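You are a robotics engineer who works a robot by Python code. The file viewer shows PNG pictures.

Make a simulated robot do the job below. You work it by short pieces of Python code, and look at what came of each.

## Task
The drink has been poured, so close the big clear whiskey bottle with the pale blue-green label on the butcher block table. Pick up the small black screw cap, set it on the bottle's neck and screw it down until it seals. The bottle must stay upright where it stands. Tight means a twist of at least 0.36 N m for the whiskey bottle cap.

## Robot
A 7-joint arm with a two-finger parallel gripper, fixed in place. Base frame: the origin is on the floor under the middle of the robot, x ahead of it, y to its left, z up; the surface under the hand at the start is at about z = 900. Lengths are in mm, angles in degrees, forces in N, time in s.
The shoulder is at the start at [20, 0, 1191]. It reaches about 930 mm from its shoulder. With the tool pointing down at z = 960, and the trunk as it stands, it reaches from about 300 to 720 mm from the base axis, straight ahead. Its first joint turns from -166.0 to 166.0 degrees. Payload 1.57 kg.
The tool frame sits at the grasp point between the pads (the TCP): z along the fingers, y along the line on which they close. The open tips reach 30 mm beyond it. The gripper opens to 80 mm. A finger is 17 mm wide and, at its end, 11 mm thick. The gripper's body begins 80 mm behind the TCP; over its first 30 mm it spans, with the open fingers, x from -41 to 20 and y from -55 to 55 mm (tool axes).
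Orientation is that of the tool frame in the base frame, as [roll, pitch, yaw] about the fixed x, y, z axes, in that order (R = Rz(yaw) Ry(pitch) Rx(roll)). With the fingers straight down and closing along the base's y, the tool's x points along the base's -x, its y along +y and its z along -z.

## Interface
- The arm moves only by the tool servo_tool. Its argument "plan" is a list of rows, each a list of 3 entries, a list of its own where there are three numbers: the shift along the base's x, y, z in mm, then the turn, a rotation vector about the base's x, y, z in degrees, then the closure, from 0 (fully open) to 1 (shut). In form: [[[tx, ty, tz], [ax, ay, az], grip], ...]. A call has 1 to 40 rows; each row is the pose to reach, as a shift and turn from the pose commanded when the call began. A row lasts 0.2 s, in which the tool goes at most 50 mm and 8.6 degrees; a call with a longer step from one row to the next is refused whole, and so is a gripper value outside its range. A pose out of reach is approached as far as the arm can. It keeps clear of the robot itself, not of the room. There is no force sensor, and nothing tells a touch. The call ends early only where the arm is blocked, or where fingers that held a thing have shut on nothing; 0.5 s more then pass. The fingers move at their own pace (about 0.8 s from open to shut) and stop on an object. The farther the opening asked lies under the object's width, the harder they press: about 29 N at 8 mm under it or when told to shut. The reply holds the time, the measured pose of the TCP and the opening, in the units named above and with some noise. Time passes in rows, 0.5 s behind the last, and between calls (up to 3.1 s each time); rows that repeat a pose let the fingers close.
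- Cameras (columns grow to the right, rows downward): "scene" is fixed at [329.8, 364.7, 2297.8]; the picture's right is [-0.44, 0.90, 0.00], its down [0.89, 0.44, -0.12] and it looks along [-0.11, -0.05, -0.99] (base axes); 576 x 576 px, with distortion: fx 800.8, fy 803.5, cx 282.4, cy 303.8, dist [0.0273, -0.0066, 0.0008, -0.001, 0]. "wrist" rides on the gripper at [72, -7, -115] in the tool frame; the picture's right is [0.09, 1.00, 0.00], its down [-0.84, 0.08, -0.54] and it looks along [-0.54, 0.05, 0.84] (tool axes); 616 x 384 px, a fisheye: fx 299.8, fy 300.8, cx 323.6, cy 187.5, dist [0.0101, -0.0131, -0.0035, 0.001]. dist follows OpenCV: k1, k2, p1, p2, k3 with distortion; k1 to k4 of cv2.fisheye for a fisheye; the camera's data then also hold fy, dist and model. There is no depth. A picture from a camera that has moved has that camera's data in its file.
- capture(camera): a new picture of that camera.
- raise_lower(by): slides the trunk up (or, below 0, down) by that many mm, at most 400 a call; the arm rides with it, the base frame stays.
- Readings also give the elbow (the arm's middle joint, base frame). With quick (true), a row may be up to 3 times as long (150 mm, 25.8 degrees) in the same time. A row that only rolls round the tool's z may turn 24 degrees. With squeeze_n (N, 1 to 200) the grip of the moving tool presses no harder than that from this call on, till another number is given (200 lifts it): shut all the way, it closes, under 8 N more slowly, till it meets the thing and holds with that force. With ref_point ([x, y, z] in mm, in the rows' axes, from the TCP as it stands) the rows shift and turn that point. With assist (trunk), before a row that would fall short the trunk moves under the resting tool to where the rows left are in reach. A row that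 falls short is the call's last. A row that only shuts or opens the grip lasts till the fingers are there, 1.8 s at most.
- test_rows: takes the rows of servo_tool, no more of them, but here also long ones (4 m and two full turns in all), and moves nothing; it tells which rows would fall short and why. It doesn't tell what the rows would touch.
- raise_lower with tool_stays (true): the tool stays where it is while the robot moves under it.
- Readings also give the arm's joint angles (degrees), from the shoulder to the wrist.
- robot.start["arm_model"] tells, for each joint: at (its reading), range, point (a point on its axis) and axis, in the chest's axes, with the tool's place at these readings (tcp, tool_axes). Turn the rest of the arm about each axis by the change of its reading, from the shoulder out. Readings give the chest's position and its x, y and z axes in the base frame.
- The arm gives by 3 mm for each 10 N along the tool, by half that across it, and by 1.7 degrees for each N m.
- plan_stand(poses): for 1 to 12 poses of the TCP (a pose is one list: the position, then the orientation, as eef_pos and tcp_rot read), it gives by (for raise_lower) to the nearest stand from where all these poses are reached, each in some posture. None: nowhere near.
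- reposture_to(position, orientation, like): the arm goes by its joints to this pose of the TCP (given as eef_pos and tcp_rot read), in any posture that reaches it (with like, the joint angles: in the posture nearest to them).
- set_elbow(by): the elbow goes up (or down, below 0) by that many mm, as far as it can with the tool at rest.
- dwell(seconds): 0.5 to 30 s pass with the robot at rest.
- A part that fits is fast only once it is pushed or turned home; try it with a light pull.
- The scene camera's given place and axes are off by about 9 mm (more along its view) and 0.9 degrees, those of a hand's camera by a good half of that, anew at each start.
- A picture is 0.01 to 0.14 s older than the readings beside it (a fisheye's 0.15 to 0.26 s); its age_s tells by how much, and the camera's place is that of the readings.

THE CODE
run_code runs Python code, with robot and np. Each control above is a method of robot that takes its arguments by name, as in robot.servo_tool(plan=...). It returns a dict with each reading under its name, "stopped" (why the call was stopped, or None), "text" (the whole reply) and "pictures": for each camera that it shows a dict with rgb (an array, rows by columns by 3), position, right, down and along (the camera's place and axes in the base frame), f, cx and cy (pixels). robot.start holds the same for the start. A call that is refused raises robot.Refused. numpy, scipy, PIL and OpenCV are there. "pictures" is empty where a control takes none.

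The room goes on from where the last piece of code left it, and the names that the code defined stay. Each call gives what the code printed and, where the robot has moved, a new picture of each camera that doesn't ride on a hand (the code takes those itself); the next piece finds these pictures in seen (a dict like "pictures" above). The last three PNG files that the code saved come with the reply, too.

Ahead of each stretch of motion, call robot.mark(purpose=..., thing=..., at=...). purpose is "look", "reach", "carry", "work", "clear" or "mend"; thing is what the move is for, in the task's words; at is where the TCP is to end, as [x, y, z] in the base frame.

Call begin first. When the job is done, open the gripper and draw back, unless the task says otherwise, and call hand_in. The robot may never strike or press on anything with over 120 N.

Request:
begin()

```text
The code runs in /workdir/runs/start0.
time: 0.0
eef_pos: [243.4, 327.3, 1393.7]
tcp_rot: [180.0, 0.0, 180.0]
grip_width: 79.9
joint angles: [-39.5, 4.6, 17.8, 79.3, -1.4, 96.4, 57.1]
elbow: [60.7, 46.7, 1546.0]
trunk travel left (down, up): [-371.0, 109.0]
chest position: [-0.9, -0.2, 1190.9]
chest axes: [[1.0, 0.0, 0.0], [0.0, 1.0, 0.0], [0.0, 0.0, 1.0]]
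at 0 s; pictures: scene
```

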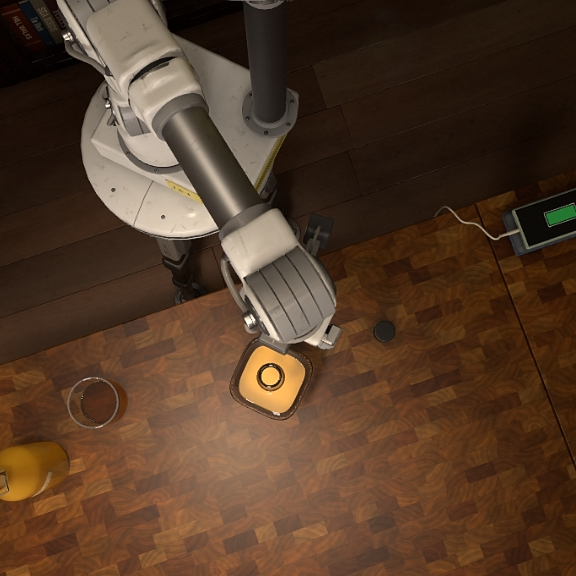

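```python
from PIL import Image
import cv2, json
print({k:(v if k!='pictures' else None) for k,v in robot.start.items()})
s=robot.capture(camera='scene'); w=robot.capture(camera='wrist')
S=s['pictures']['scene']; W=w['pictures']['wrist']
print({k:v for k,v in S.items() if k!='rgb'})
print({k:v for k,v in W.items() if k!='rgb'})
Image.fromarray(S['rgb']).crop((200,280,420,450)).resize((1320,1020),Image.BICUBIC).save('a.png')
Image.fromarray(W['rgb']).resize((1232,768),Image.BICUBIC).save('b.png')
```

```text
{'stopped': None, 'text': 'time: 0.0\neef_pos: [243.4, 327.3, 1393.7]\ntcp_rot: [180.0, 0.0, 180.0]\ngrip_width: 79.9\njoint angles: [-39.5, 4.6, 17.8, 79.3, -1.4, 96.4, 57.1]\nelbow: [60.7, 46.7, 1546.0]\ntrunk travel left (down, up): [-371.0, 109.0]\nchest position: [-0.9, -0.2, 1190.9]\nchest axes: [[1.0, 0.0, 0.0], [0.0, 1.0, 0.0], [0.0, 0.0, 1.0]]', 'time': 0.0, 'eef_pos': [243.4, 327.3, 1393.7], 'tcp_rot': [180.0, 0.0, 180.0], 'grip_width': 79.9, 'joint angles': [-39.5, 4.6, 17.8, 79.3, -1.4, 96.4, 57.1], 'elbow': [60.7, 46.7, 1546.0], 'trunk travel left (down, up)': [-371.0, 109.0], 'chest position': [-0.9, -0.2, 1190.9], 'chest axes': [[1.0, 0.0, 0.0], [0.0, 1.0, 0.0], [0.0, 0.0, 1.0]], 'pictures': None, 'arm_model': {'at': [-39.53, 4.56, 17.77, 79.29, -1.4, 96.36, 57.1], 'range': [[-164.0, 164.0], [-84.0, 118.0], [-147.0, 147.0], [2.0, 147.0], [-164.0, 164.0], [-115.0, 115.0], [-172.0, 172.0]], 'point': [[20.0, 0.0, -140.0], [20.0, 0.0, 0.0], [26.6, 5.5, 107.7], [60.5, 46.9, 356.3], [117.9, 134.1, 402.3], [242.7, 327.0, 427.9], [242.7, 327.0, 357.9]], 'axis': [[0.0, 0.0, -1.0], [-0.6365, 0.7713, 0.0], [0.0614, 0.0506, 0.9968], [-0.8408, 0.5408, 0.0243], [0.5399, 0.8344, 0.1108], [-0.8396, 0.5432, 0.0001], [0.0, 0.0001, -1.0]], 'slides': [False, False, False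, False, False, False, False], 'tcp': [242.7, 327.0, 202.9], 'tool_axes': [[-1.0, 0.0, 0.0], [0.0, 1.0, 0.0001], [0.0, 0.0001, -1.0]]}}
{'position': array([ 329.8,  364.7, 2297.8]), 'right': array([-0.4417,  0.8972,  0.    ]), 'down': array([ 0.8907,  0.4385, -0.1201]), 'along': array([-0.1078, -0.0531, -0.9928]), 'f': 800.8, 'cx': 282.4, 'cy': 303.8, 'fy': 803.5, 'dist': array([ 0.0273, -0.0066,  0.0008, -0.001 ,  0.    ]), 'model': 'radial', 'age_s': 0.047}
{'position': array([ 170.5,  320.1, 1508. ]), 'right': array([-0.0914,  0.9959, -0.    ]), 'down': array([0.8366, 0.0767, 0.5424]), 'along': array([ 0.5402,  0.0495, -0.8401]), 'f': 299.8, 'cx': 323.6, 'cy': 187.5, 'fy': 300.8, 'dist': array([ 0.0101, -0.0131, -0.0035,  0.001 ]), 'model': 'fisheye', 'age_s': 0.204}
at 0 s; pictures: a.png, b.png
```

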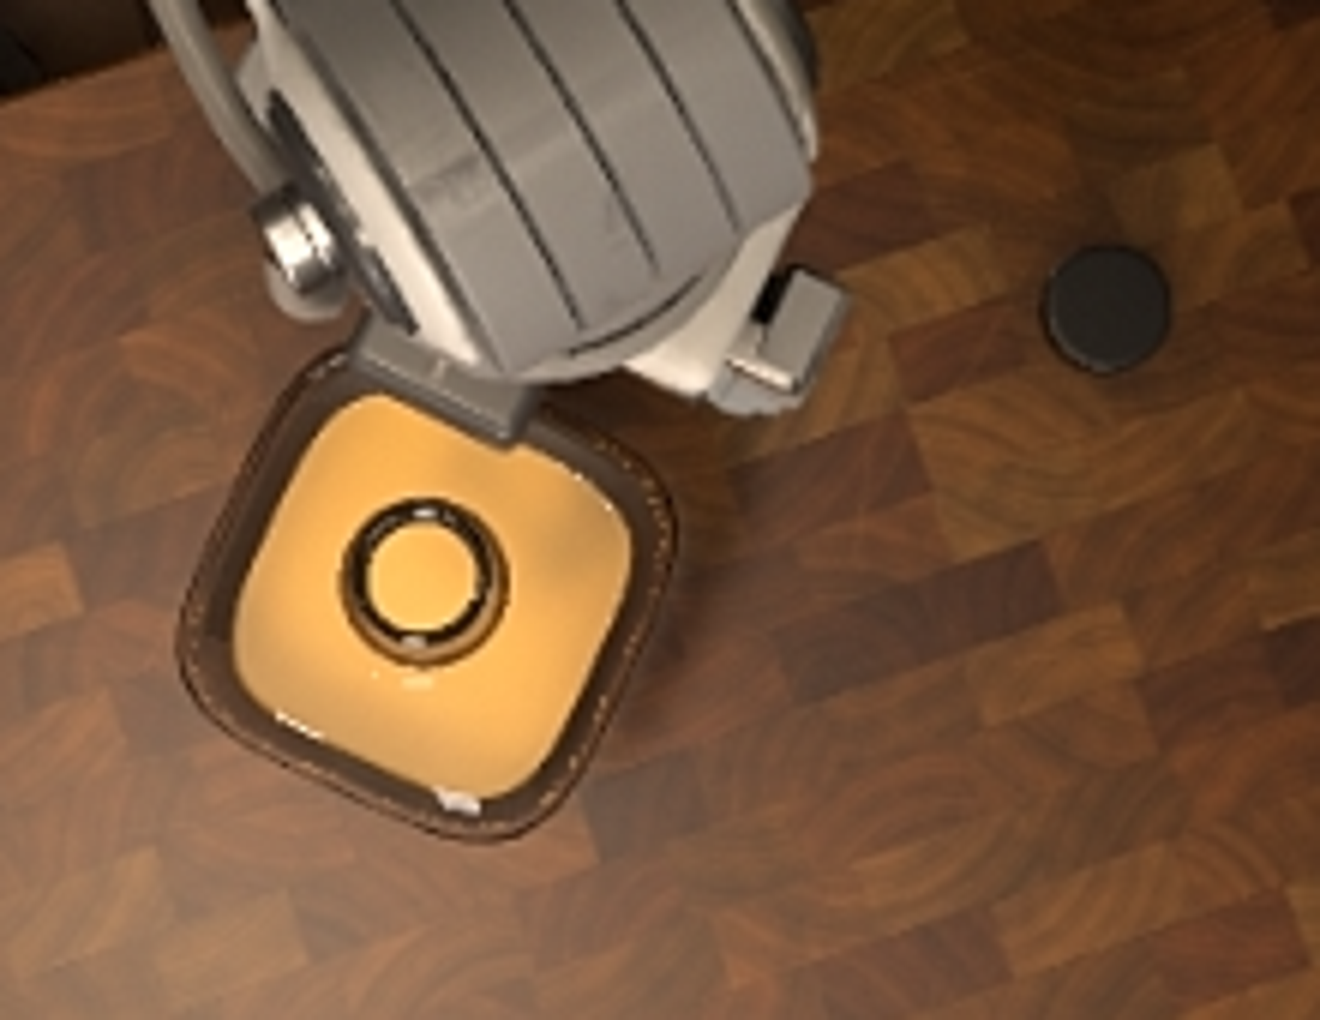

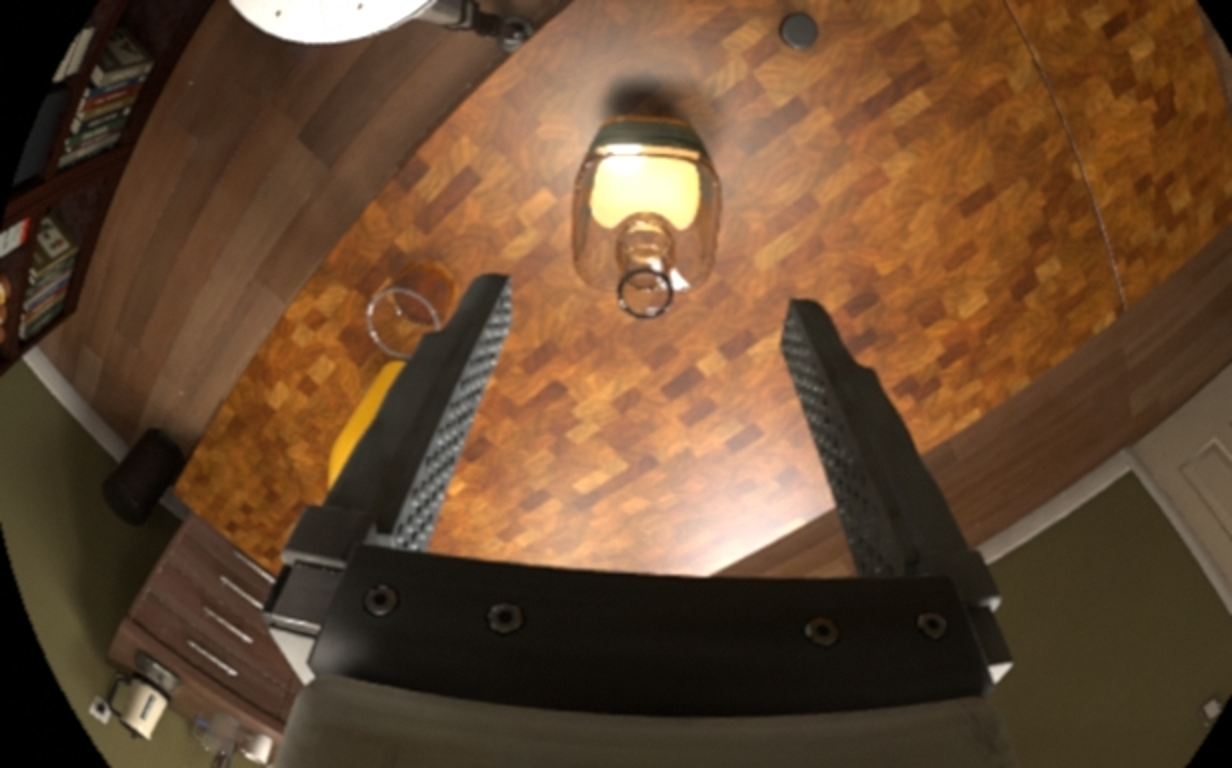

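```python
from scipy.spatial.transform import Rotation as Rot
def Kof(P): return np.array([[P['f'],0,P['cx']],[0,P['fy'],P['cy']],[0,0,1.]])
def Rof(P):
    R=np.array([P['right'],P['down'],P['along']],float).T
    u,_,vt=np.linalg.svd(R); return u@vt
def ray(P,uv):
    uv=np.array(uv,float).reshape(-1,1,2)
    if P['model']=='fisheye': n=cv2.fisheye.undistortPoints(uv,Kof(P),np.array(P['dist'],float))
    else: n=cv2.undistortPoints(uv,Kof(P),np.array(P['dist'],float))
    n=n.reshape(-1,2); d=np.c_[n,np.ones(len(n))]@Rof(P).T
    return (d/np.linalg.norm(d,axis=1)[:,None]).squeeze()
def proj(P,X):
    X=np.array(X,float).reshape(-1,3); c=(X-P['position'])@Rof(P)
    if P['model']=='fisheye':
        r=np.hypot(c[:,0],c[:,1]); th=np.arctan2(r,c[:,2]); k=P['dist']
        td=th*(1+k[0]*th**2+k[1]*th**4+k[2]*th**6+k[3]*th**8)
        return np.c_[P['f']*td*c[:,0]/r+P['cx'],P['fy']*td*c[:,1]/r+P['cy']].squeeze()
    return cv2.projectPoints(c,np.zeros(3),np.zeros(3),Kof(P),np.array(P['dist'],float))[0].squeeze()
def onz(P,uv,z):
    d=np.atleast_2d(ray(P,uv)); t=(z-P['position'][2])/d[:,2]
    return (P['position']+d*t[:,None]).squeeze()
def tri(obs):
    A=np.zeros((3,3));b=np.zeros(3)
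    for P,uv in obs:
        d=ray(P,uv);M=np.eye(3)-np.outer(d,d);A+=M;b+=M@P['position']
    X=np.linalg.solve(A,b)
    return X,[np.round(proj(P,X)-np.array(uv),1) for P,uv in obs]
def crop(P,box,sc,name,gain=1.0):
    im=Image.fromarray(np.clip(P['rgb']*gain,0,255).astype(np.uint8)).crop(box); im=im.resize((im.width*sc,im.height*sc),Image.BICUBIC); im.save(name); return im
print(tri([(S,(200+425/6-.5,280+574/6-.5)),(W,(645/2-.5,293/2-.5))]))
print(tri([(S,(200+1108/6-.5,280+308/6-.5)),(W,(799/2-.5,33/2-.5))]))
crop(W,(270,30,380,170),8,'a.png');crop(W,(370,0,430,45),16,'b.png')
```

```text
(array([ 306.26186585,  332.8486526 , 1214.63061136]), [array([-1.4, -0.5]), array([ 1.9, -0.1])])
(array([148.20678435, 466.93453415, 910.35925013]), [array([-2.8,  1.7]), array([ 1.9, -2. ])])
at 0 s; pictures: a.png, b.png
```

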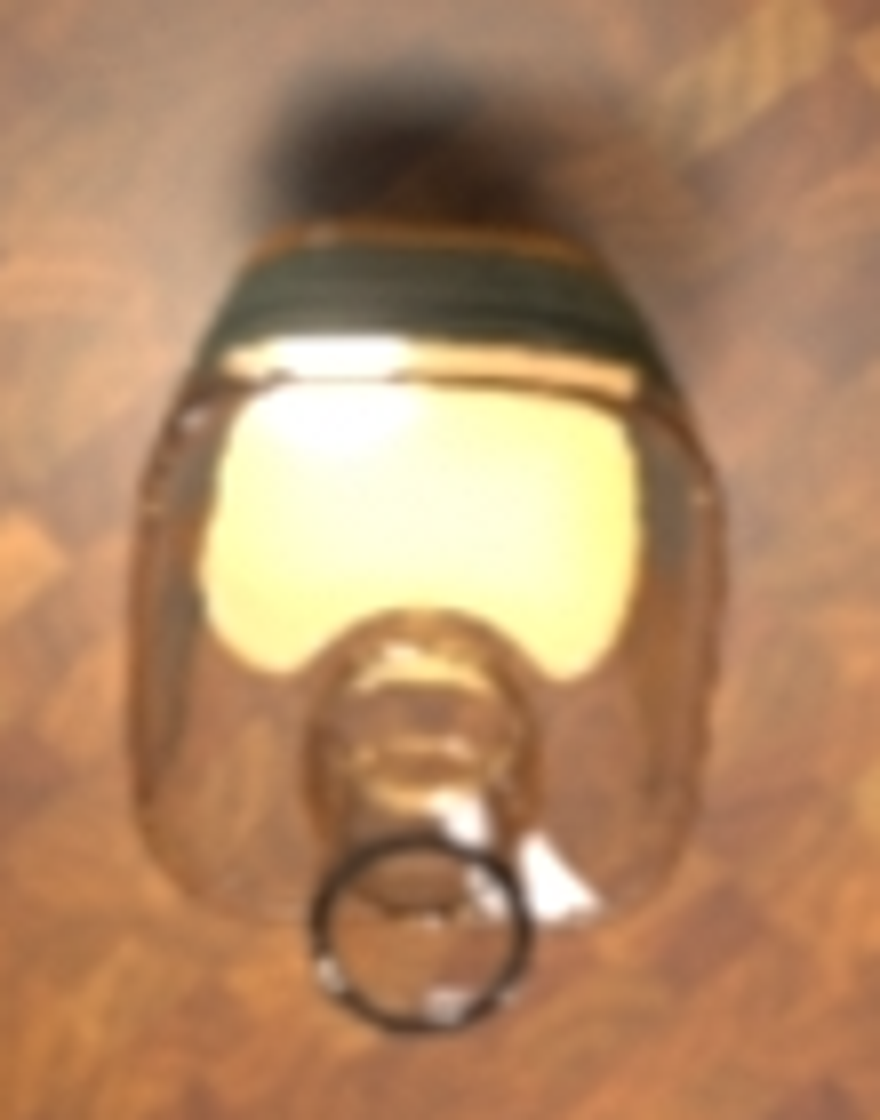

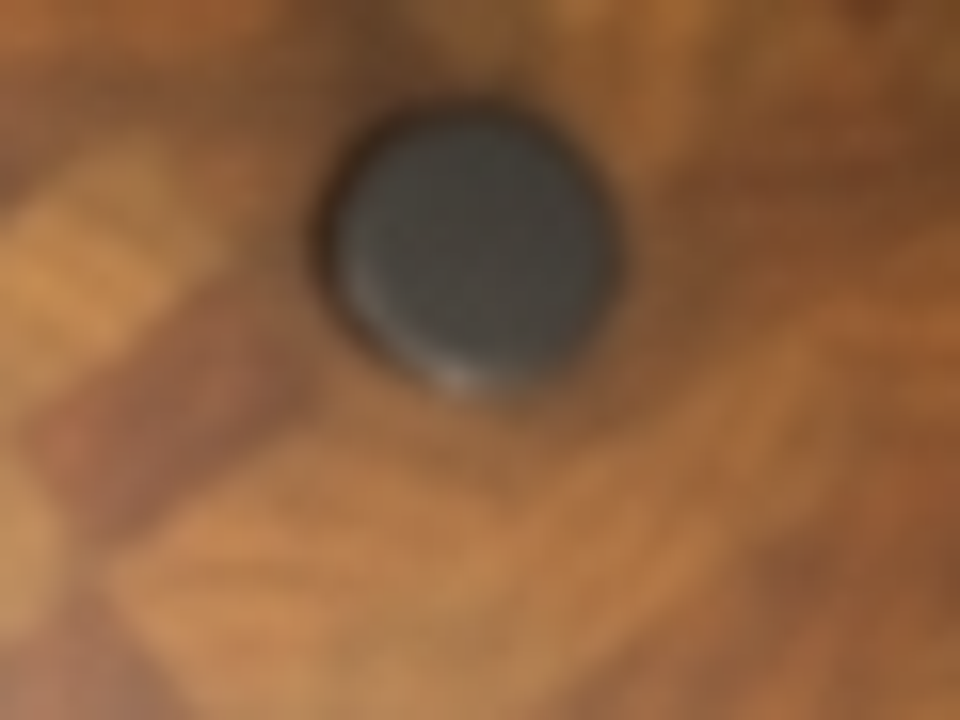

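```python
print(w['text'])
def shots(cam,n=4):
    rs=[robot.capture(camera=cam) for i in range(n)]
    Ps=[r['pictures'][cam] for r in rs]
    P=dict(Ps[0]); P['rgb']=np.mean([p['rgb'].astype(float) for p in Ps],0)
    for k in ['position','right','down','along']: P[k]=np.mean([p[k] for p in Ps],0)
    P['rs']=[{k:v for k,v in r.items() if k!='pictures'} for r in rs]
    P['poss']=[p['position'] for p in Ps]
    return P
W0=shots('wrist',4); S0=shots('scene',3)
print(W0['poss']); print(W0['rs'][-1])
def sm(t): return t*t*(3-2*t)
def bez(pts,s):
    p=np.array(pts,float)
    while len(p)>1: p=p[:-1]*(1-s)+p[1:]*s
    return p[0]
cmd=np.array([242.7,327.0,1393.8]); cyaw=0.
goal=np.array([148,467,1030.])
N=16
rows=[[ (bez([cmd,[165,445,1340],[148,467,1180],goal],sm((i+1)/N))-cmd).tolist(),[0,0,70*sm((i+1)/N)],0.0] for i in range(N)]
print(np.round(np.linalg.norm(np.diff([[0,0,0]]+[r[0] for r in rows],axis=0),axis=1)))
print(robot.test_rows(plan=rows)['text'])
crop(W0,(130,120,290,300),6,'a.png',1.6);crop(W0,(370,130,530,310),6,'b.png',1.6)
```

```text
taken
[array([ 170.5,  320.1, 1508. ]), array([ 170.5,  320.1, 1508. ]), array([ 170.5,  320.1, 1508. ]), array([ 170.5,  320.1, 1508. ])]
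{'stopped': None, 'text': 'taken', 'taken': ''}
[ 5. 14. 21. 27. 31. 34. 37. 39. 40. 39. 38. 34. 29. 22. 14.  5.]
every row is in reach
at 0 s; pictures: scene, a.png, b.png
```

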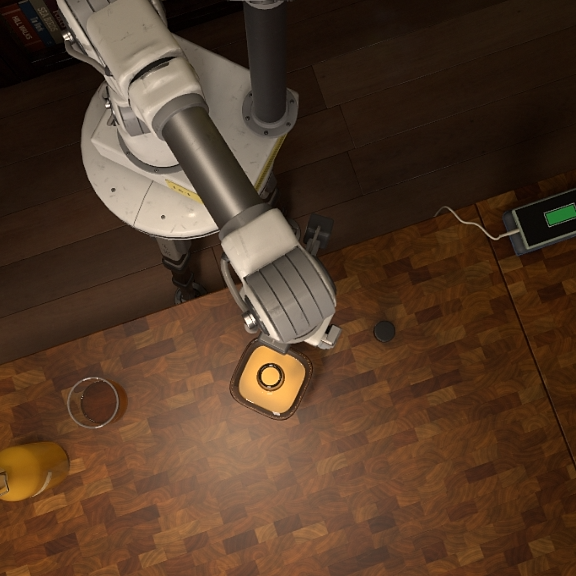

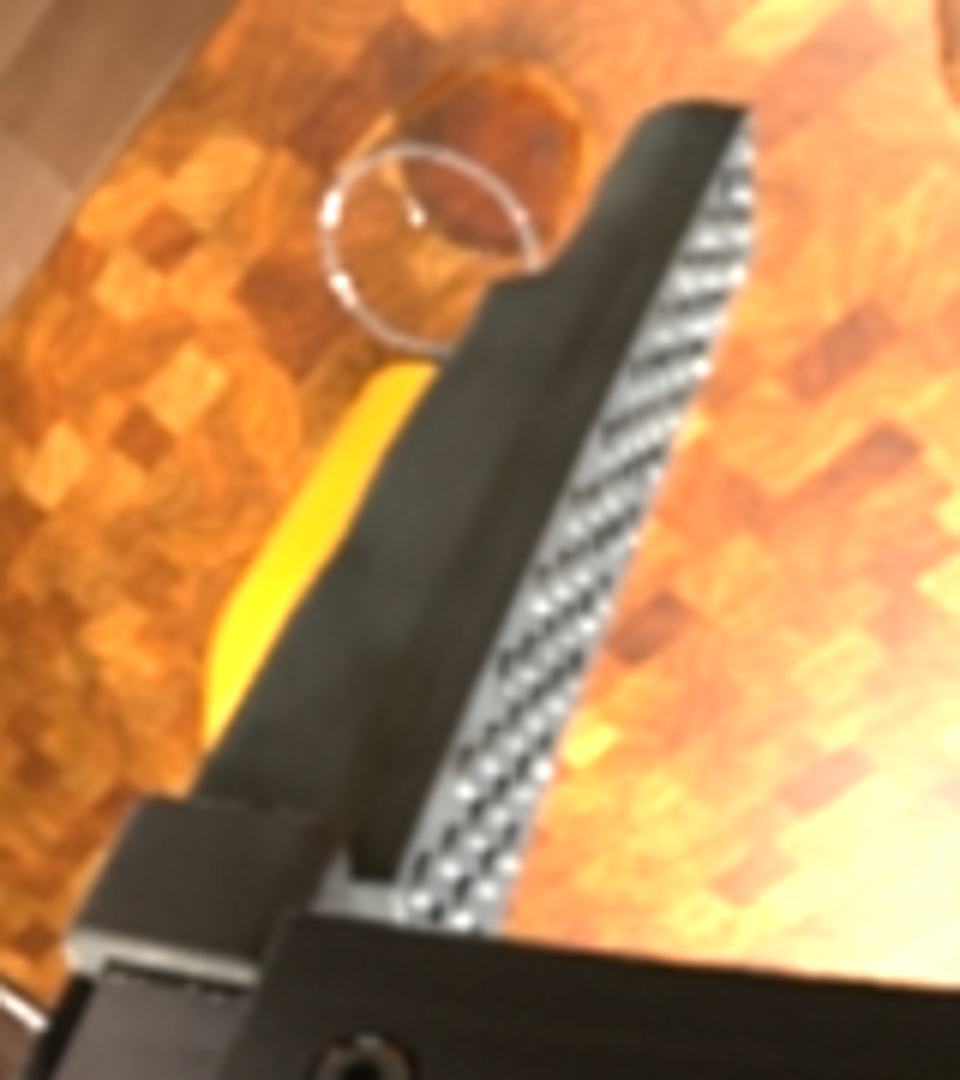

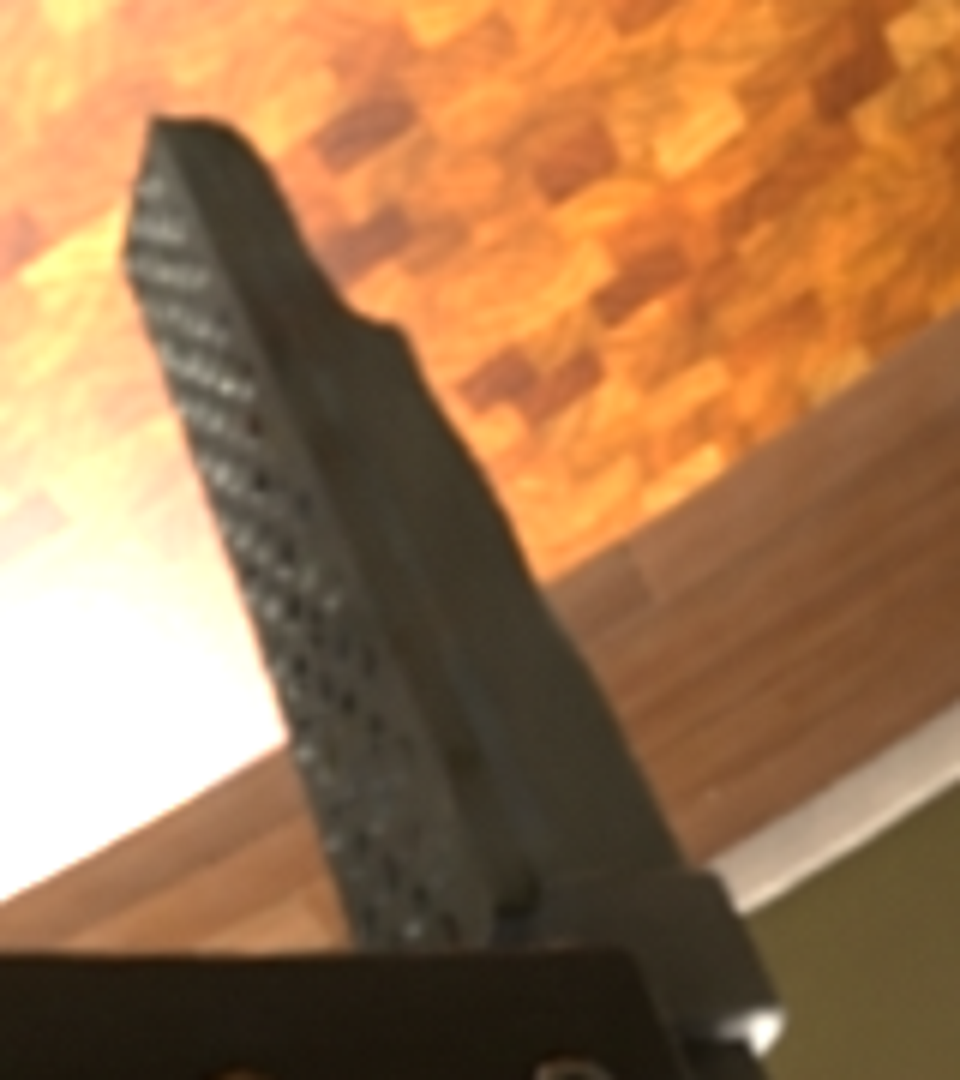

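```python
log=[]
def run(rows,**kw):
    global cmd,cyaw
    r=robot.servo_tool(plan=rows,**kw)
    if r['stopped'] is None:
        cmd=cmd+np.array(rows[-1][0]); cyaw+=rows[-1][1][2]
    log.append(dict(cmd=cmd.copy(),cyaw=cyaw,r={k:v for k,v in r.items() if k!='pictures'}))
    print(r['text']); print('cmd',cmd,cyaw,'stopped',r['stopped'],list(r['pictures']))
    return r
robot.mark(purpose='reach',thing='small black screw cap',at=[148,467,934])
r1=run(rows)
W1=shots('wrist',3)
print({k:W1[k] for k in ['position','right','down','along']})
crop(W1,(0,0,616,384),2,'a.png')
```

```text
time: 3.8
eef_pos: [147.9, 466.2, 1031.0]
tcp_rot: [180.0, -0.3, -109.9]
grip_width: 79.9
joint angles: [-53.0, 35.8, 28.6, 103.2, -22.5, 46.9, 22.6]
elbow: [148.3, 196.6, 1464.1]
joints allow a turn about the tool's z of: [190.0, -230.0]
trunk travel left (down, up): [-371.0, 109.0]
chest position: [-1.0, -0.3, 1190.9]
chest axes: [[1.0, 0.0, 0.0001], [0.0, 1.0, 0.0001], [-0.0001, -0.0001, 1.0]]
cmd [ 148.  467. 1030.] 70.0 stopped None []
{'position': array([ 130.1,  395.2, 1145.9]), 'right': array([-9.678e-01,  2.518e-01,  7.000e-04]), 'down': array([0.2124, 0.8148, 0.5394]), 'along': array([ 0.1352,  0.5221, -0.8421])}
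at 4 s; pictures: scene, a.png
```

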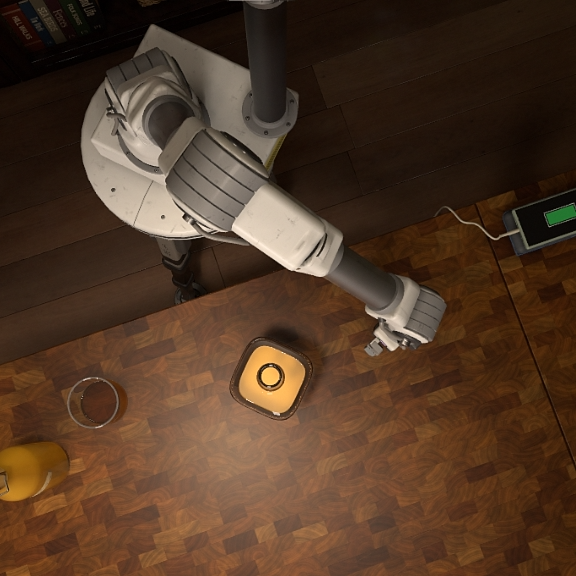

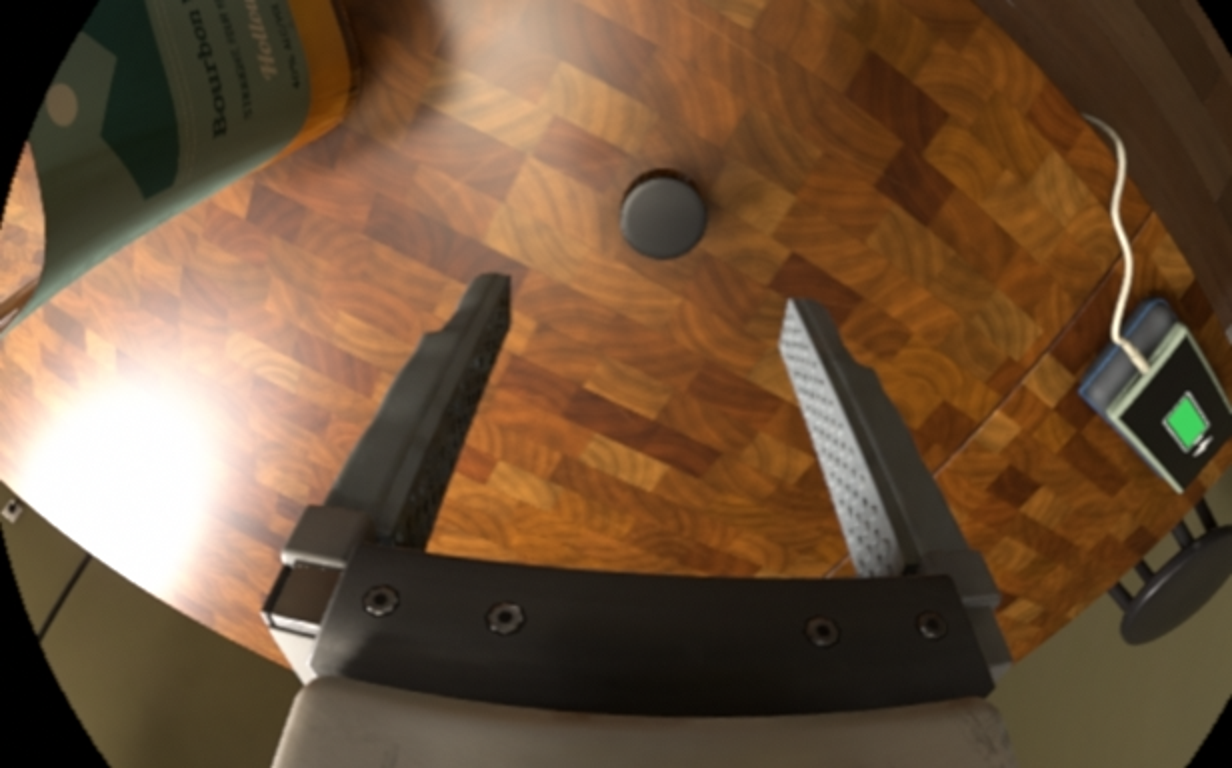

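```python
from scipy.optimize import least_squares
S1=shots('scene',3)
# nominal mount from the start picture
Rt0=np.array(robot.start['arm_model']['tool_axes']).T
Rt0=np.diag([-1.,1,-1])
Rm=Rt0.T@Rof(W0); tm=np.array([72.,-7,-115])
def toolpose(P):
    Rt=Rof(P)@Rm.T; return Rt,P['position']-Rt@tm
for P in (W0,W1):
    Rt,t=toolpose(P); print(t,Rot.from_matrix(Rt).as_euler('xyz',degrees=True))
def corr(P,p):
    Q=dict(P); R=Rof(P)
    if P['model']=='fisheye':
        Rt,_=toolpose(P); Q['position']=P['position']+Rt@p[0:3]; R=R@Rot.from_rotvec(np.radians(p[3:6])).as_matrix()
    else:
        Q['position']=P['position']+p[6:9]; R=R@Rot.from_rotvec(np.radians(p[9:12])).as_matrix()
    Q['right'],Q['down'],Q['along']=R.T; return Q
gm=np.full((384,616),255,np.uint8)
cv2.fillPoly(gm,[np.array([[238,132],[260,132],[260,168],[218,272],[420,283],[385,175],[391,144],[413,146],[445,185],[505,280],[520,384],[125,384],[125,290],[150,246],[205,165]])],0)
def ortho(P,z,x0,y0,n,res,mask=None):
    gx,gy=np.meshgrid(x0+np.arange(n)*res,y0+np.arange(n)*res)
    uv=proj(P,np.c_[gx.ravel(),gy.ravel(),np.full(n*n,z)]).reshape(n,n,2).astype(np.float32)
    im=cv2.remap(P['rgb'].astype(np.float32),uv[...,0],uv[...,1],cv2.INTER_CUBIC)
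    m=np.full(P['rgb'].shape[:2],255,np.uint8) if mask is None else mask
    return im,cv2.remap(m,uv[...,0],uv[...,1],cv2.INTER_NEAREST)
def hp(im,s1=1.2):
    g=np.log(np.clip(im[...,1]*.6+im[...,0]*.4,5,None)); return cv2.GaussianBlur(g,(0,0),s1)-cv2.GaussianBlur(g,(0,0),8)
def match(A,B,p,mA=None,mB=None,sr=14,thr=.8):
    x0,y0,n,res=-100,50,800,1.0; z=p[12]
    a,ma=ortho(corr(A,p),z,x0,y0,n,res,mA); b,mb=ortho(corr(B,p),z,x0,y0,n,res,mB)
    ha,hb=hp(a),hp(b); out=[];h=22
    for v in range(h+sr,n-h-sr-1,22):
        for u in range(h+sr,n-h-sr-1,22):
            if ma[v-h:v+h+1,u-h:u+h+1].min()==0 or mb[v-h-2:v+h+3,u-h-2:u+h+3].min()==0: continue
            c=cv2.matchTemplate(hb[v-h-sr:v+h+sr+1,u-h-sr:u+h+sr+1],ha[v-h:v+h+1,u-h:u+h+1],cv2.TM_CCOEFF_NORMED)
            j,i=np.unravel_index(c.argmax(),c.shape)
            if c.max()<thr or min(i,j)==0 or max(i,j)==2*sr: continue
            g=np.array([c[j,i+1]-c[j,i-1],c[j+1,i]-c[j-1,i]])/2
            xy=(c[j+1,i+1]+c[j-1,i-1]-c[j+1,i-1]-c[j-1,i+1])/4
            H=np.array([[c[j,i+1]+c[j,i-1]-2*c[j,i],xy],[xy,c[j+1,i]+c[j-1,i]-2*c[j,i]]])
            if np.linalg.eigvalsh(H).max()>-0.015: continue
            d=-np.linalg.solve(H,g)+[i-sr,j-sr]
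            out.append(np.r_[proj(corr(A,p),[x0+u*res,y0+v*res,z]),proj(corr(B,p),[x0+(u+d[0])*res,y0+(v+d[1])*res,z])])
    return np.array(out)
p=np.zeros(13);p[12]=900
sig=np.array([3,3,3,.4,.4,.4,6,6,9,.6,.6,.6,20]);p0=p.copy()
def resid(q,M):
    r=[(q-p0)/sig]
    for A,B,m in M:
        r.append(((onz(corr(A,q),m[:,:2],q[12])-onz(corr(B,q),m[:,2:],q[12]))[:,:2]).ravel()/0.7)
    return np.concatenate(r)
for it in range(3):
    sr=[24,8,4][it]
    M=[(W0,W1,match(W0,W1,p,gm,gm,sr)),(W0,S1,match(W0,S1,p,gm,None,sr)),(W1,S0,match(W1,S0,p,gm,None,sr))]
    o=least_squares(resid,p,args=(M,),loss='soft_l1');p=o.x
    print([len(m[2]) for m in M],np.round(p,2),np.median(abs(o.fun))*.7)
print(np.round(np.sqrt(np.diag(np.linalg.inv(o.jac.T@o.jac))),2))
Rt,t=toolpose(W1)
for q in (p0,p): print(proj(corr(W1,q),[t+Rt@np.array(v) for v in [[8.5,-40,30],[-8.5,-40,30],[8.5,40,30],[-8.5,40,30]]]))
crop(W1,(300,75,364,139),14,'a.png',1.3);crop(W1,(230,125,420,185),7,'b.png',1.3)
```

```text
[ 242.5  327.1 1393. ] [180.   0. 180.]
[ 147.74594063  464.92218749 1030.63752844] [ 179.97756595   -0.21168137 -109.82417862]
[72, 333, 137] [ 5.670e+00 -9.900e-01 -1.220e+00  2.700e-01  5.000e-02 -7.000e-02
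 -9.200e+00 -6.760e+00 -2.387e+01 -2.300e-01  0.000e+00  1.000e-02
  8.903e+02] 0.1741631503109602
[76, 346, 155] [ 5.9600e+00 -1.0000e+00 -1.2200e+00  2.5000e-01  3.0000e-02 -8.0000e-02
 -1.2050e+01 -6.5300e+00 -2.4050e+01 -3.2000e-01 -7.0000e-02  2.0000e-02
  8.9056e+02] 0.11252655790406152
[75, 346, 146] [ 5.9600e+00 -1.0000e+00 -1.2200e+00  2.5000e-01  3.0000e-02 -8.0000e-02
 -1.1510e+01 -5.4700e+00 -2.3770e+01 -2.9000e-01 -1.0000e-01  2.0000e-02
  8.9049e+02] 0.11165174643417687
[0.53 0.44 3.32 0.05 0.18 0.28 3.81 2.41 3.36 0.12 0.13 0.33 3.35]
[[250.77655065 134.4655644 ]
 [251.48784408 162.60001739]
 [399.12485429 146.98824735]
 [392.88906899 173.93136114]]
[[253.17593763 144.96978193]
 [253.82661073 172.09477895]
 [398.05101257 157.26254428]
 [391.86575615 183.2002945 ]]
at 4 s; pictures: a.png, b.png
```

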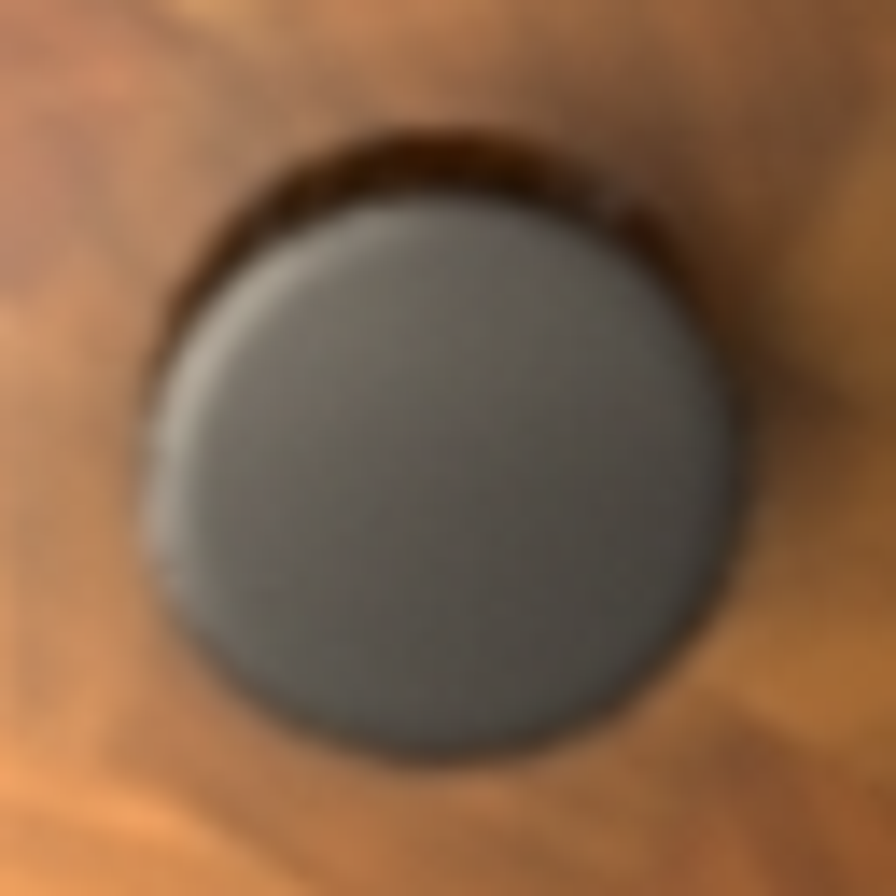

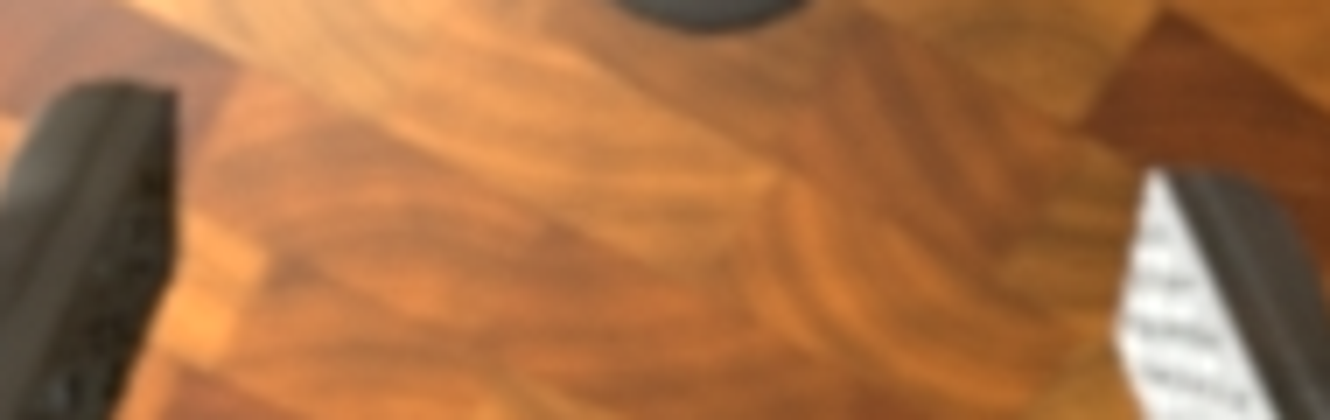

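```python
tipuv=np.array([[230+176/7,125+90/7],[230+180/7,125+262/7],[230+1150/7,125+169/7],[230+1113/7,125+335/7]])-.5
def tipres(q):
    Rt,t=toolpose(W1); hw=q[13]
    return (proj(corr(W1,q),[t+Rt@np.array(v) for v in [[hw,-40,30],[-hw,-40,30],[hw,40,30],[-hw,40,30]]])-tipuv).ravel()
p=np.r_[p[:13],8]; p0=np.r_[np.zeros(12),900,8.5]; sig=np.array([5,5,6,.4,.4,.4,6,6,14,.6,.6,.6,20,1])
def resid2(q,M): return np.r_[resid(q,M),tipres(q)/0.5]
o=least_squares(resid2,p,args=(M,),loss='soft_l1');p=o.x
np.set_printoptions(suppress=True,precision=2,linewidth=150)
print(p,tipres(p))
capobs=[(S0,(200+1108/6-.5,280+308/6-.5)),(W0,(370+480/16-.5,255/16-.5)),(W1,(300+447/14-.5,75+482/14-.5))]
print(tri([(corr(P,p),uv) for P,uv in capobs]))
mouthobs=[(S0,(200+425/6-.5,280+574/6-.5)),(W0,(270+421/8-.5,30+935/8-.5))]
print(tri([(corr(P,p),uv) for P,uv in mouthobs]))
Q=corr(W1,p)
for z in (p[12],912,915,918):
    print(z,onz(Q,np.array([[140,470],[755,470],[447,770],[447,195],[440,125]])/14+[299.5,74.5],z))
crop(S1,(250,355,292,397),22,'a.png')
```

```text
[  4.95  -0.69 -11.12   0.33   0.16  -0.19  -5.47  -6.49 -13.45  -0.11   0.08  -0.15 899.6    7.99] [ 0.96 -0.14  0.68 -0.03 -0.34  0.68 -0.4   0.63]
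(array([141.64, 465.08, 915.74]), [array([0. , 0.2]), array([-0. , -0.4]), array([-0.6,  0.1])])
(array([ 302.04,  331.24, 1221.05]), [array([-0.1, -0. ]), array([ 0.1, -0. ])])
899.6025688454646 [[160.59 464.43 899.6 ]
 [122.67 473.95 899.6 ]
 [146.61 489.27 899.6 ]
 [137.42 451.77 899.6 ]
 [136.76 447.3  899.6 ]]
912 [[159.07 460.86 912.  ]
 [122.98 469.92 912.  ]
 [145.77 484.51 912.  ]
 [137.02 448.82 912.  ]
 [136.39 444.56 912.  ]]
915 [[158.7  460.   915.  ]
 [123.06 468.95 915.  ]
 [145.56 483.35 915.  ]
 [136.92 448.1  915.  ]
 [136.31 443.9  915.  ]]
918 [[158.34 459.14 918.  ]
 [123.13 467.98 918.  ]
 [145.36 482.2  918.  ]
 [136.83 447.38 918.  ]
 [136.22 443.23 918.  ]]
at 4 s; pictures: a.png
```

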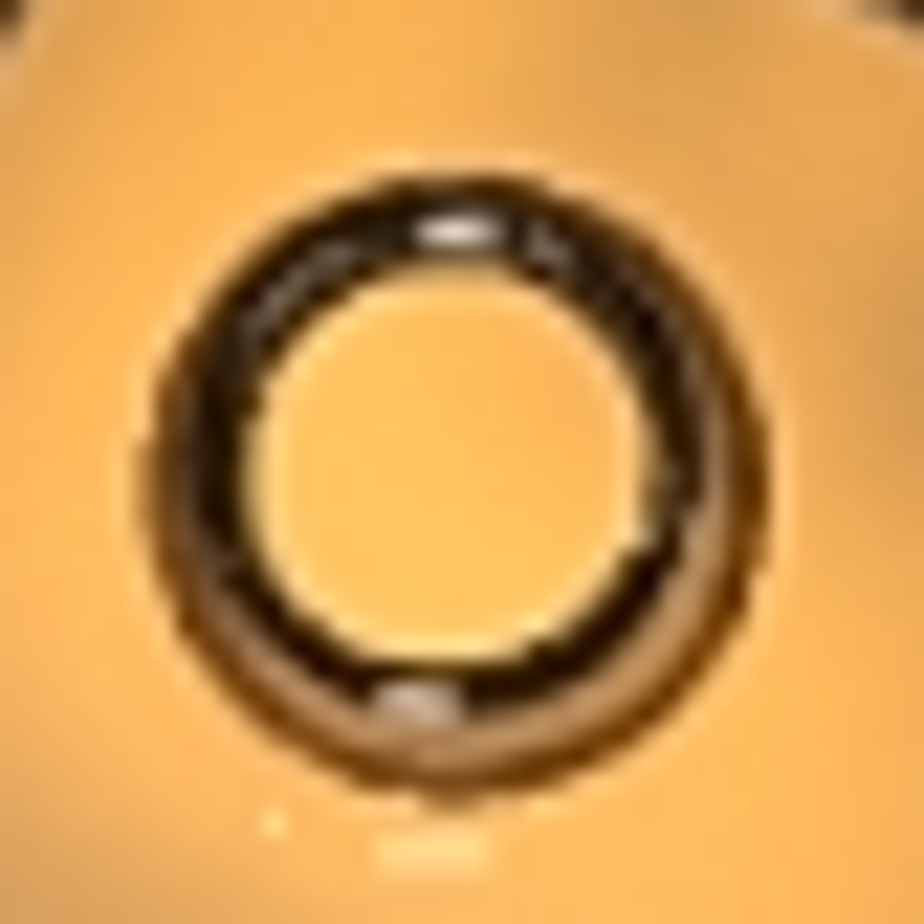

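```python
N=7; d=np.array([-6.6,0.0,-98.])
rows=[[[d[0]*sm(min(1,(i+1)/4)),0,d[2]*sm((i+1)/N)],[0,0,0],0.3*sm((i+1)/N)] for i in range(N)]
robot.mark(purpose='reach',thing='small black screw cap',at=[141,466,932])
r2=run(rows)
W2=shots('wrist',3)
def show(P):
    Rt,t=toolpose(P); print('tool',t,Rot.from_matrix(Rt).as_euler('xyz',degrees=True),'tip',t+Rt@[0,0,30])
show(W2)
def circ(c,r,z,n=60):
    a=np.linspace(0,2*np.pi,n,endpoint=False); return np.c_[c[0]+r*np.cos(a),c[1]+r*np.sin(a),np.full(n,z)]
from PIL import ImageDraw
def over(P,box,sc,name,sets,gain=1.0):
    im=crop(P,box,sc,name,gain); D=ImageDraw.Draw(im)
    for X,col in sets:
        for u,v in np.atleast_2d(proj(corr(P,p),X)):
            x,y=(u+.5-box[0])*sc,(v+.5-box[1])*sc; D.ellipse([x-1.5,y-1.5,x+1.5,y+1.5],fill=col)
    im.save(name)
Rt,t=toolpose(W2); g=r2['grip_width']/2
over(W2,(250,110,400,210),8,'a.png',[(circ((141.1,465.1),18.3,899.6),'red'),(circ((141.1,465.1),18.3,915),'lime'),(np.array([t+Rt@np.array(v) for v in [[8,-g,30],[-8,-g,30],[8,g,30],[-8,g,30],[0,0,30]]]),'cyan')],1.3)
```

```text
time: 5.7
eef_pos: [141.3, 465.9, 932.1]
tcp_rot: [-179.9, 0.1, -109.9]
grip_width: 57.2
joint angles: [-58.5, 46.0, 22.2, 104.7, -28.5, 34.7, 28.2]
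elbow: [156.2, 245.0, 1419.0]
joints allow a turn about the tool's z of: [200.0, -230.0]
trunk travel left (down, up): [-371.0, 109.0]
chest position: [-0.8, -0.2, 1190.9]
chest axes: [[1.0, 0.0, -0.0001], [0.0, 1.0, 0.0], [0.0001, 0.0, 1.0]]
cmd [141.4 467.  932. ] 70.0 stopped None []
tool [141.9  464.36 931.2 ] [-179.94    0.16 -109.86] tip [141.95 464.43 901.2 ]
at 6 s; pictures: scene, a.png
```

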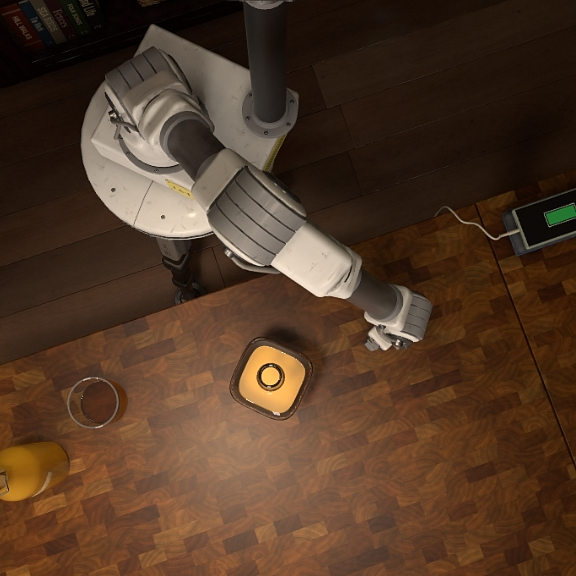

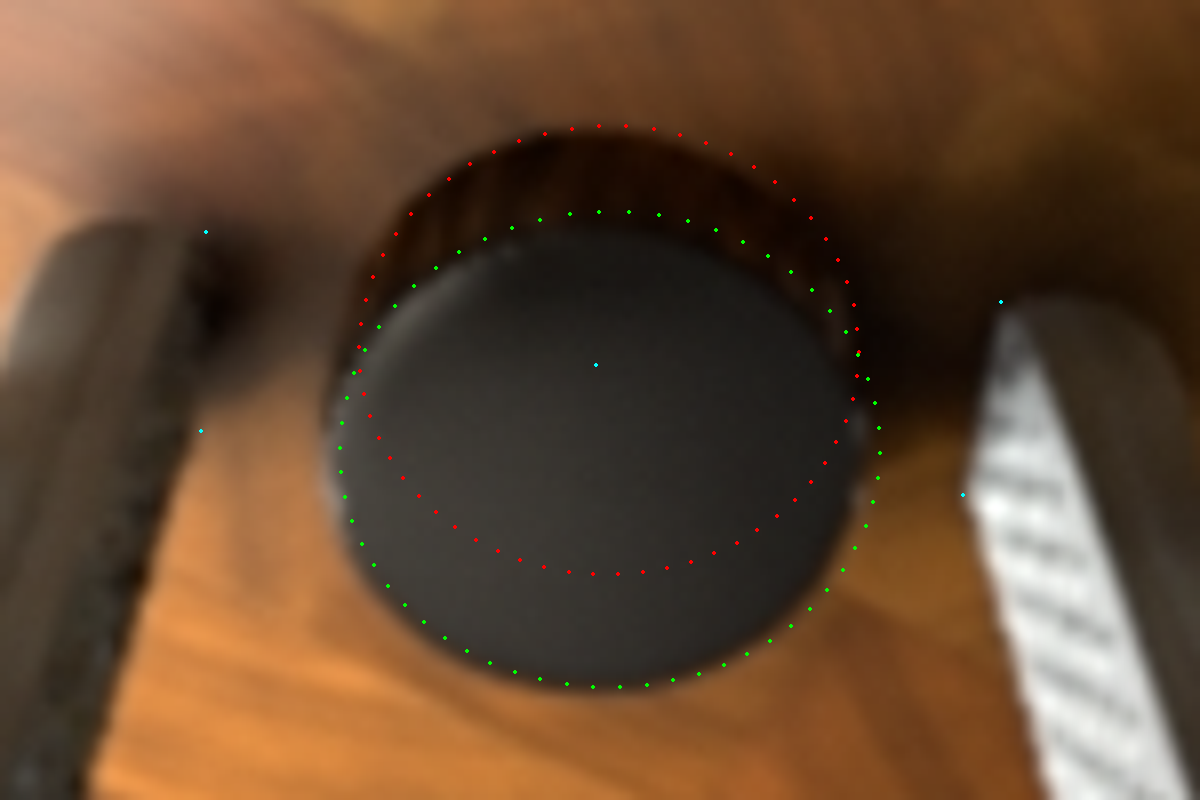

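```python
robot.mark(purpose='reach',thing='small black screw cap',at=[141,466,932])
r3=run([[[0,0,0],[0,0,0],1.0]])
W3=shots('wrist',3); show(W3)
def toolpts(P,X):
    Rt,t=toolpose(P); return np.array(X,float)@Rt.T+t
def capov(P,r,name,c=(0,0),zb=31.6,h=15.4):
    g=r['grip_width']/2
    over(P,(250,110,400,210),8,name,[(toolpts(P,circ(c,18.3,zb)),'red'),(toolpts(P,circ(c,18.3,zb-h)),'lime'),(toolpts(P,[[8,-g,30],[-8,-g,30],[8,g,30],[-8,g,30],[0,0,30]]),'cyan')],1.3)
capov(W3,r3,'a.png')
```

```text
time: 6.2
eef_pos: [141.4, 465.9, 931.9]
tcp_rot: [-179.9, 0.1, -109.9]
grip_width: 35.6
joint angles: [-58.5, 46.0, 22.1, 104.7, -28.5, 34.6, 28.2]
elbow: [156.2, 245.0, 1419.0]
joints allow a turn about the tool's z of: [200.0, -230.0]
trunk travel left (down, up): [-371.0, 109.0]
chest position: [-0.9, -0.2, 1190.9]
chest axes: [[1.0, 0.0, 0.0], [0.0, 1.0, 0.0], [0.0, 0.0, 1.0]]
cmd [141.4 467.  932. ] 70.0 stopped None []
tool [142.03 464.37 931.01] [-179.92    0.17 -109.86] tip [142.1  464.44 901.01]
at 6 s; pictures: scene, a.png
```

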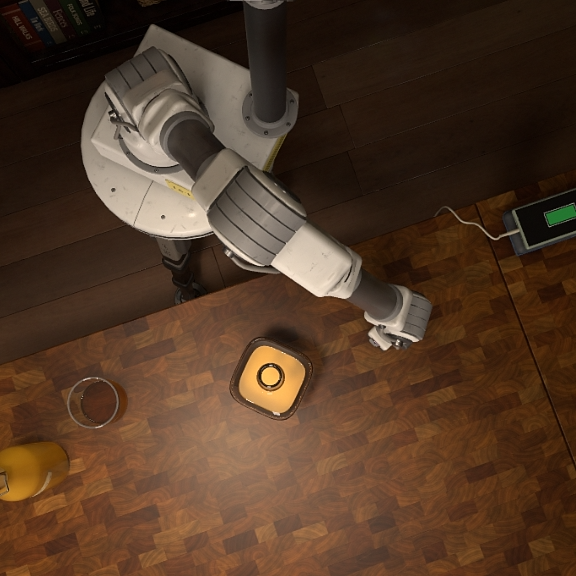

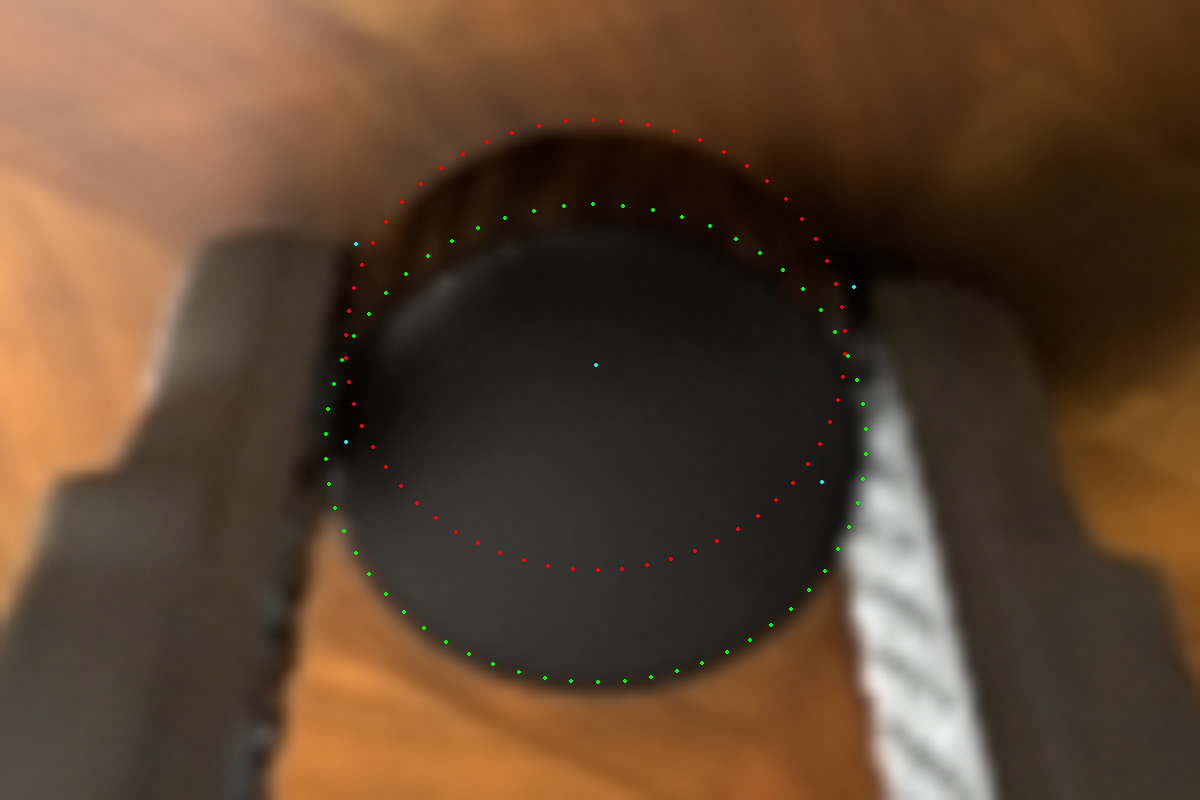

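```python
goal=np.array([302.,331.5,1325.]);N=22
def trap(t,a=0.25):
    v=1/(1-a)
    return v*t*t/(2*a) if t<a else (1-v*(1-t)**2/(2*a) if t>1-a else v*(t-a/2))
rows=[[(bez([cmd,[141.4,467,1200],[160,452,1350],goal],sm((i+1)/N))-cmd).tolist(),[0,0,140*trap(max(0,i)/(N-1),.2)],1.0] for i in range(N)]
for r in rows:
    X=cmd+r[0]; print(X,round(r[1][2]),round(np.hypot(X[0]-302,X[1]-331)))
print(np.round(np.linalg.norm(np.diff([[0,0,0]]+[r[0] for r in rows],axis=0),axis=1)),np.diff([r[1][2] for r in rows]).max())
tr=robot.test_rows(plan=rows)['text'];print(tr)
if 'every row is in reach' in tr:
    robot.mark(purpose='carry',thing='small black screw cap',at=[302,331,1250])
    r4=run(rows)
    W4=shots('wrist',4); show(W4)
    crop(W4,(0,0,616,384),2,'b.png')
    over(W4,(270,70,390,210),8,'a.png',[(circ((302,331.2),15.5,1221),'cyan'),(toolpts(W4,circ((-.9,0),18.3,31.6)),'red'),(toolpts(W4,circ((-.9,0),18.3,16.2)),'lime')])
```

```text
[141.4  467.   936.82] 0 210
[141.43 466.97 950.53] 1 210
[141.56 466.87 971.86] 4 210
[141.89 466.6  999.34] 9 210
[ 142.6   466.02 1031.46] 16 209
[ 143.9   464.95 1066.64] 24 207
[ 146.03  463.18 1103.34] 32 204
[ 149.28  460.48 1140.1 ] 41 200
[ 153.94  456.59 1175.6 ] 49 194
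[ 160.26  451.31 1208.67] 57 186
[ 168.45  444.44 1238.38] 66 175
[ 178.61  435.9  1264.02] 74 162
[ 190.71  425.71 1285.16] 82 146
[ 204.57  414.01 1301.67] 91 128
[ 219.82  401.12 1313.67] 99 108
[ 235.93  387.5  1321.54] 108 87
[ 252.15  373.76 1325.91] 116 66
[ 267.62  360.66 1327.59] 124 45
[ 281.33  349.03 1327.46] 131 27
[ 292.28  339.75 1326.46] 136 13
[ 299.45  333.66 1325.43] 139 4
[ 302.   331.5 1325. ] 140 0
[ 5. 14. 21. 27. 32. 35. 37. 37. 36. 34. 32. 29. 26. 25. 23. 23. 22. 20. 18. 14.  9.  3.] 8.333333333333357
every row is in reach
time: 11.0
eef_pos: [301.2, 331.2, 1325.0]
tcp_rot: [-179.8, -0.1, 29.8]
grip_width: 35.6
joint angles: [4.5, 20.4, 72.0, 84.8, -19.4, 88.6, -143.0]
elbow: [158.0, 20.8, 1525.0]
joints allow a turn about the tool's z of: [330.0, -60.0]
trunk travel left (down, up): [-371.0, 109.0]
chest position: [-0.9, -0.2, 1190.8]
chest axes: [[1.0, 0.0, 0.0], [0.0, 1.0, 0.0], [0.0, 0.0, 1.0]]
cmd [ 302.   331.5 1325. ] 210.0 stopped None []
tool [ 303.81  329.86 1324.26] [-179.93   -0.1    29.81] tip [ 303.84  329.92 1294.26]
at 11 s; pictures: scene, b.png, a.png
```

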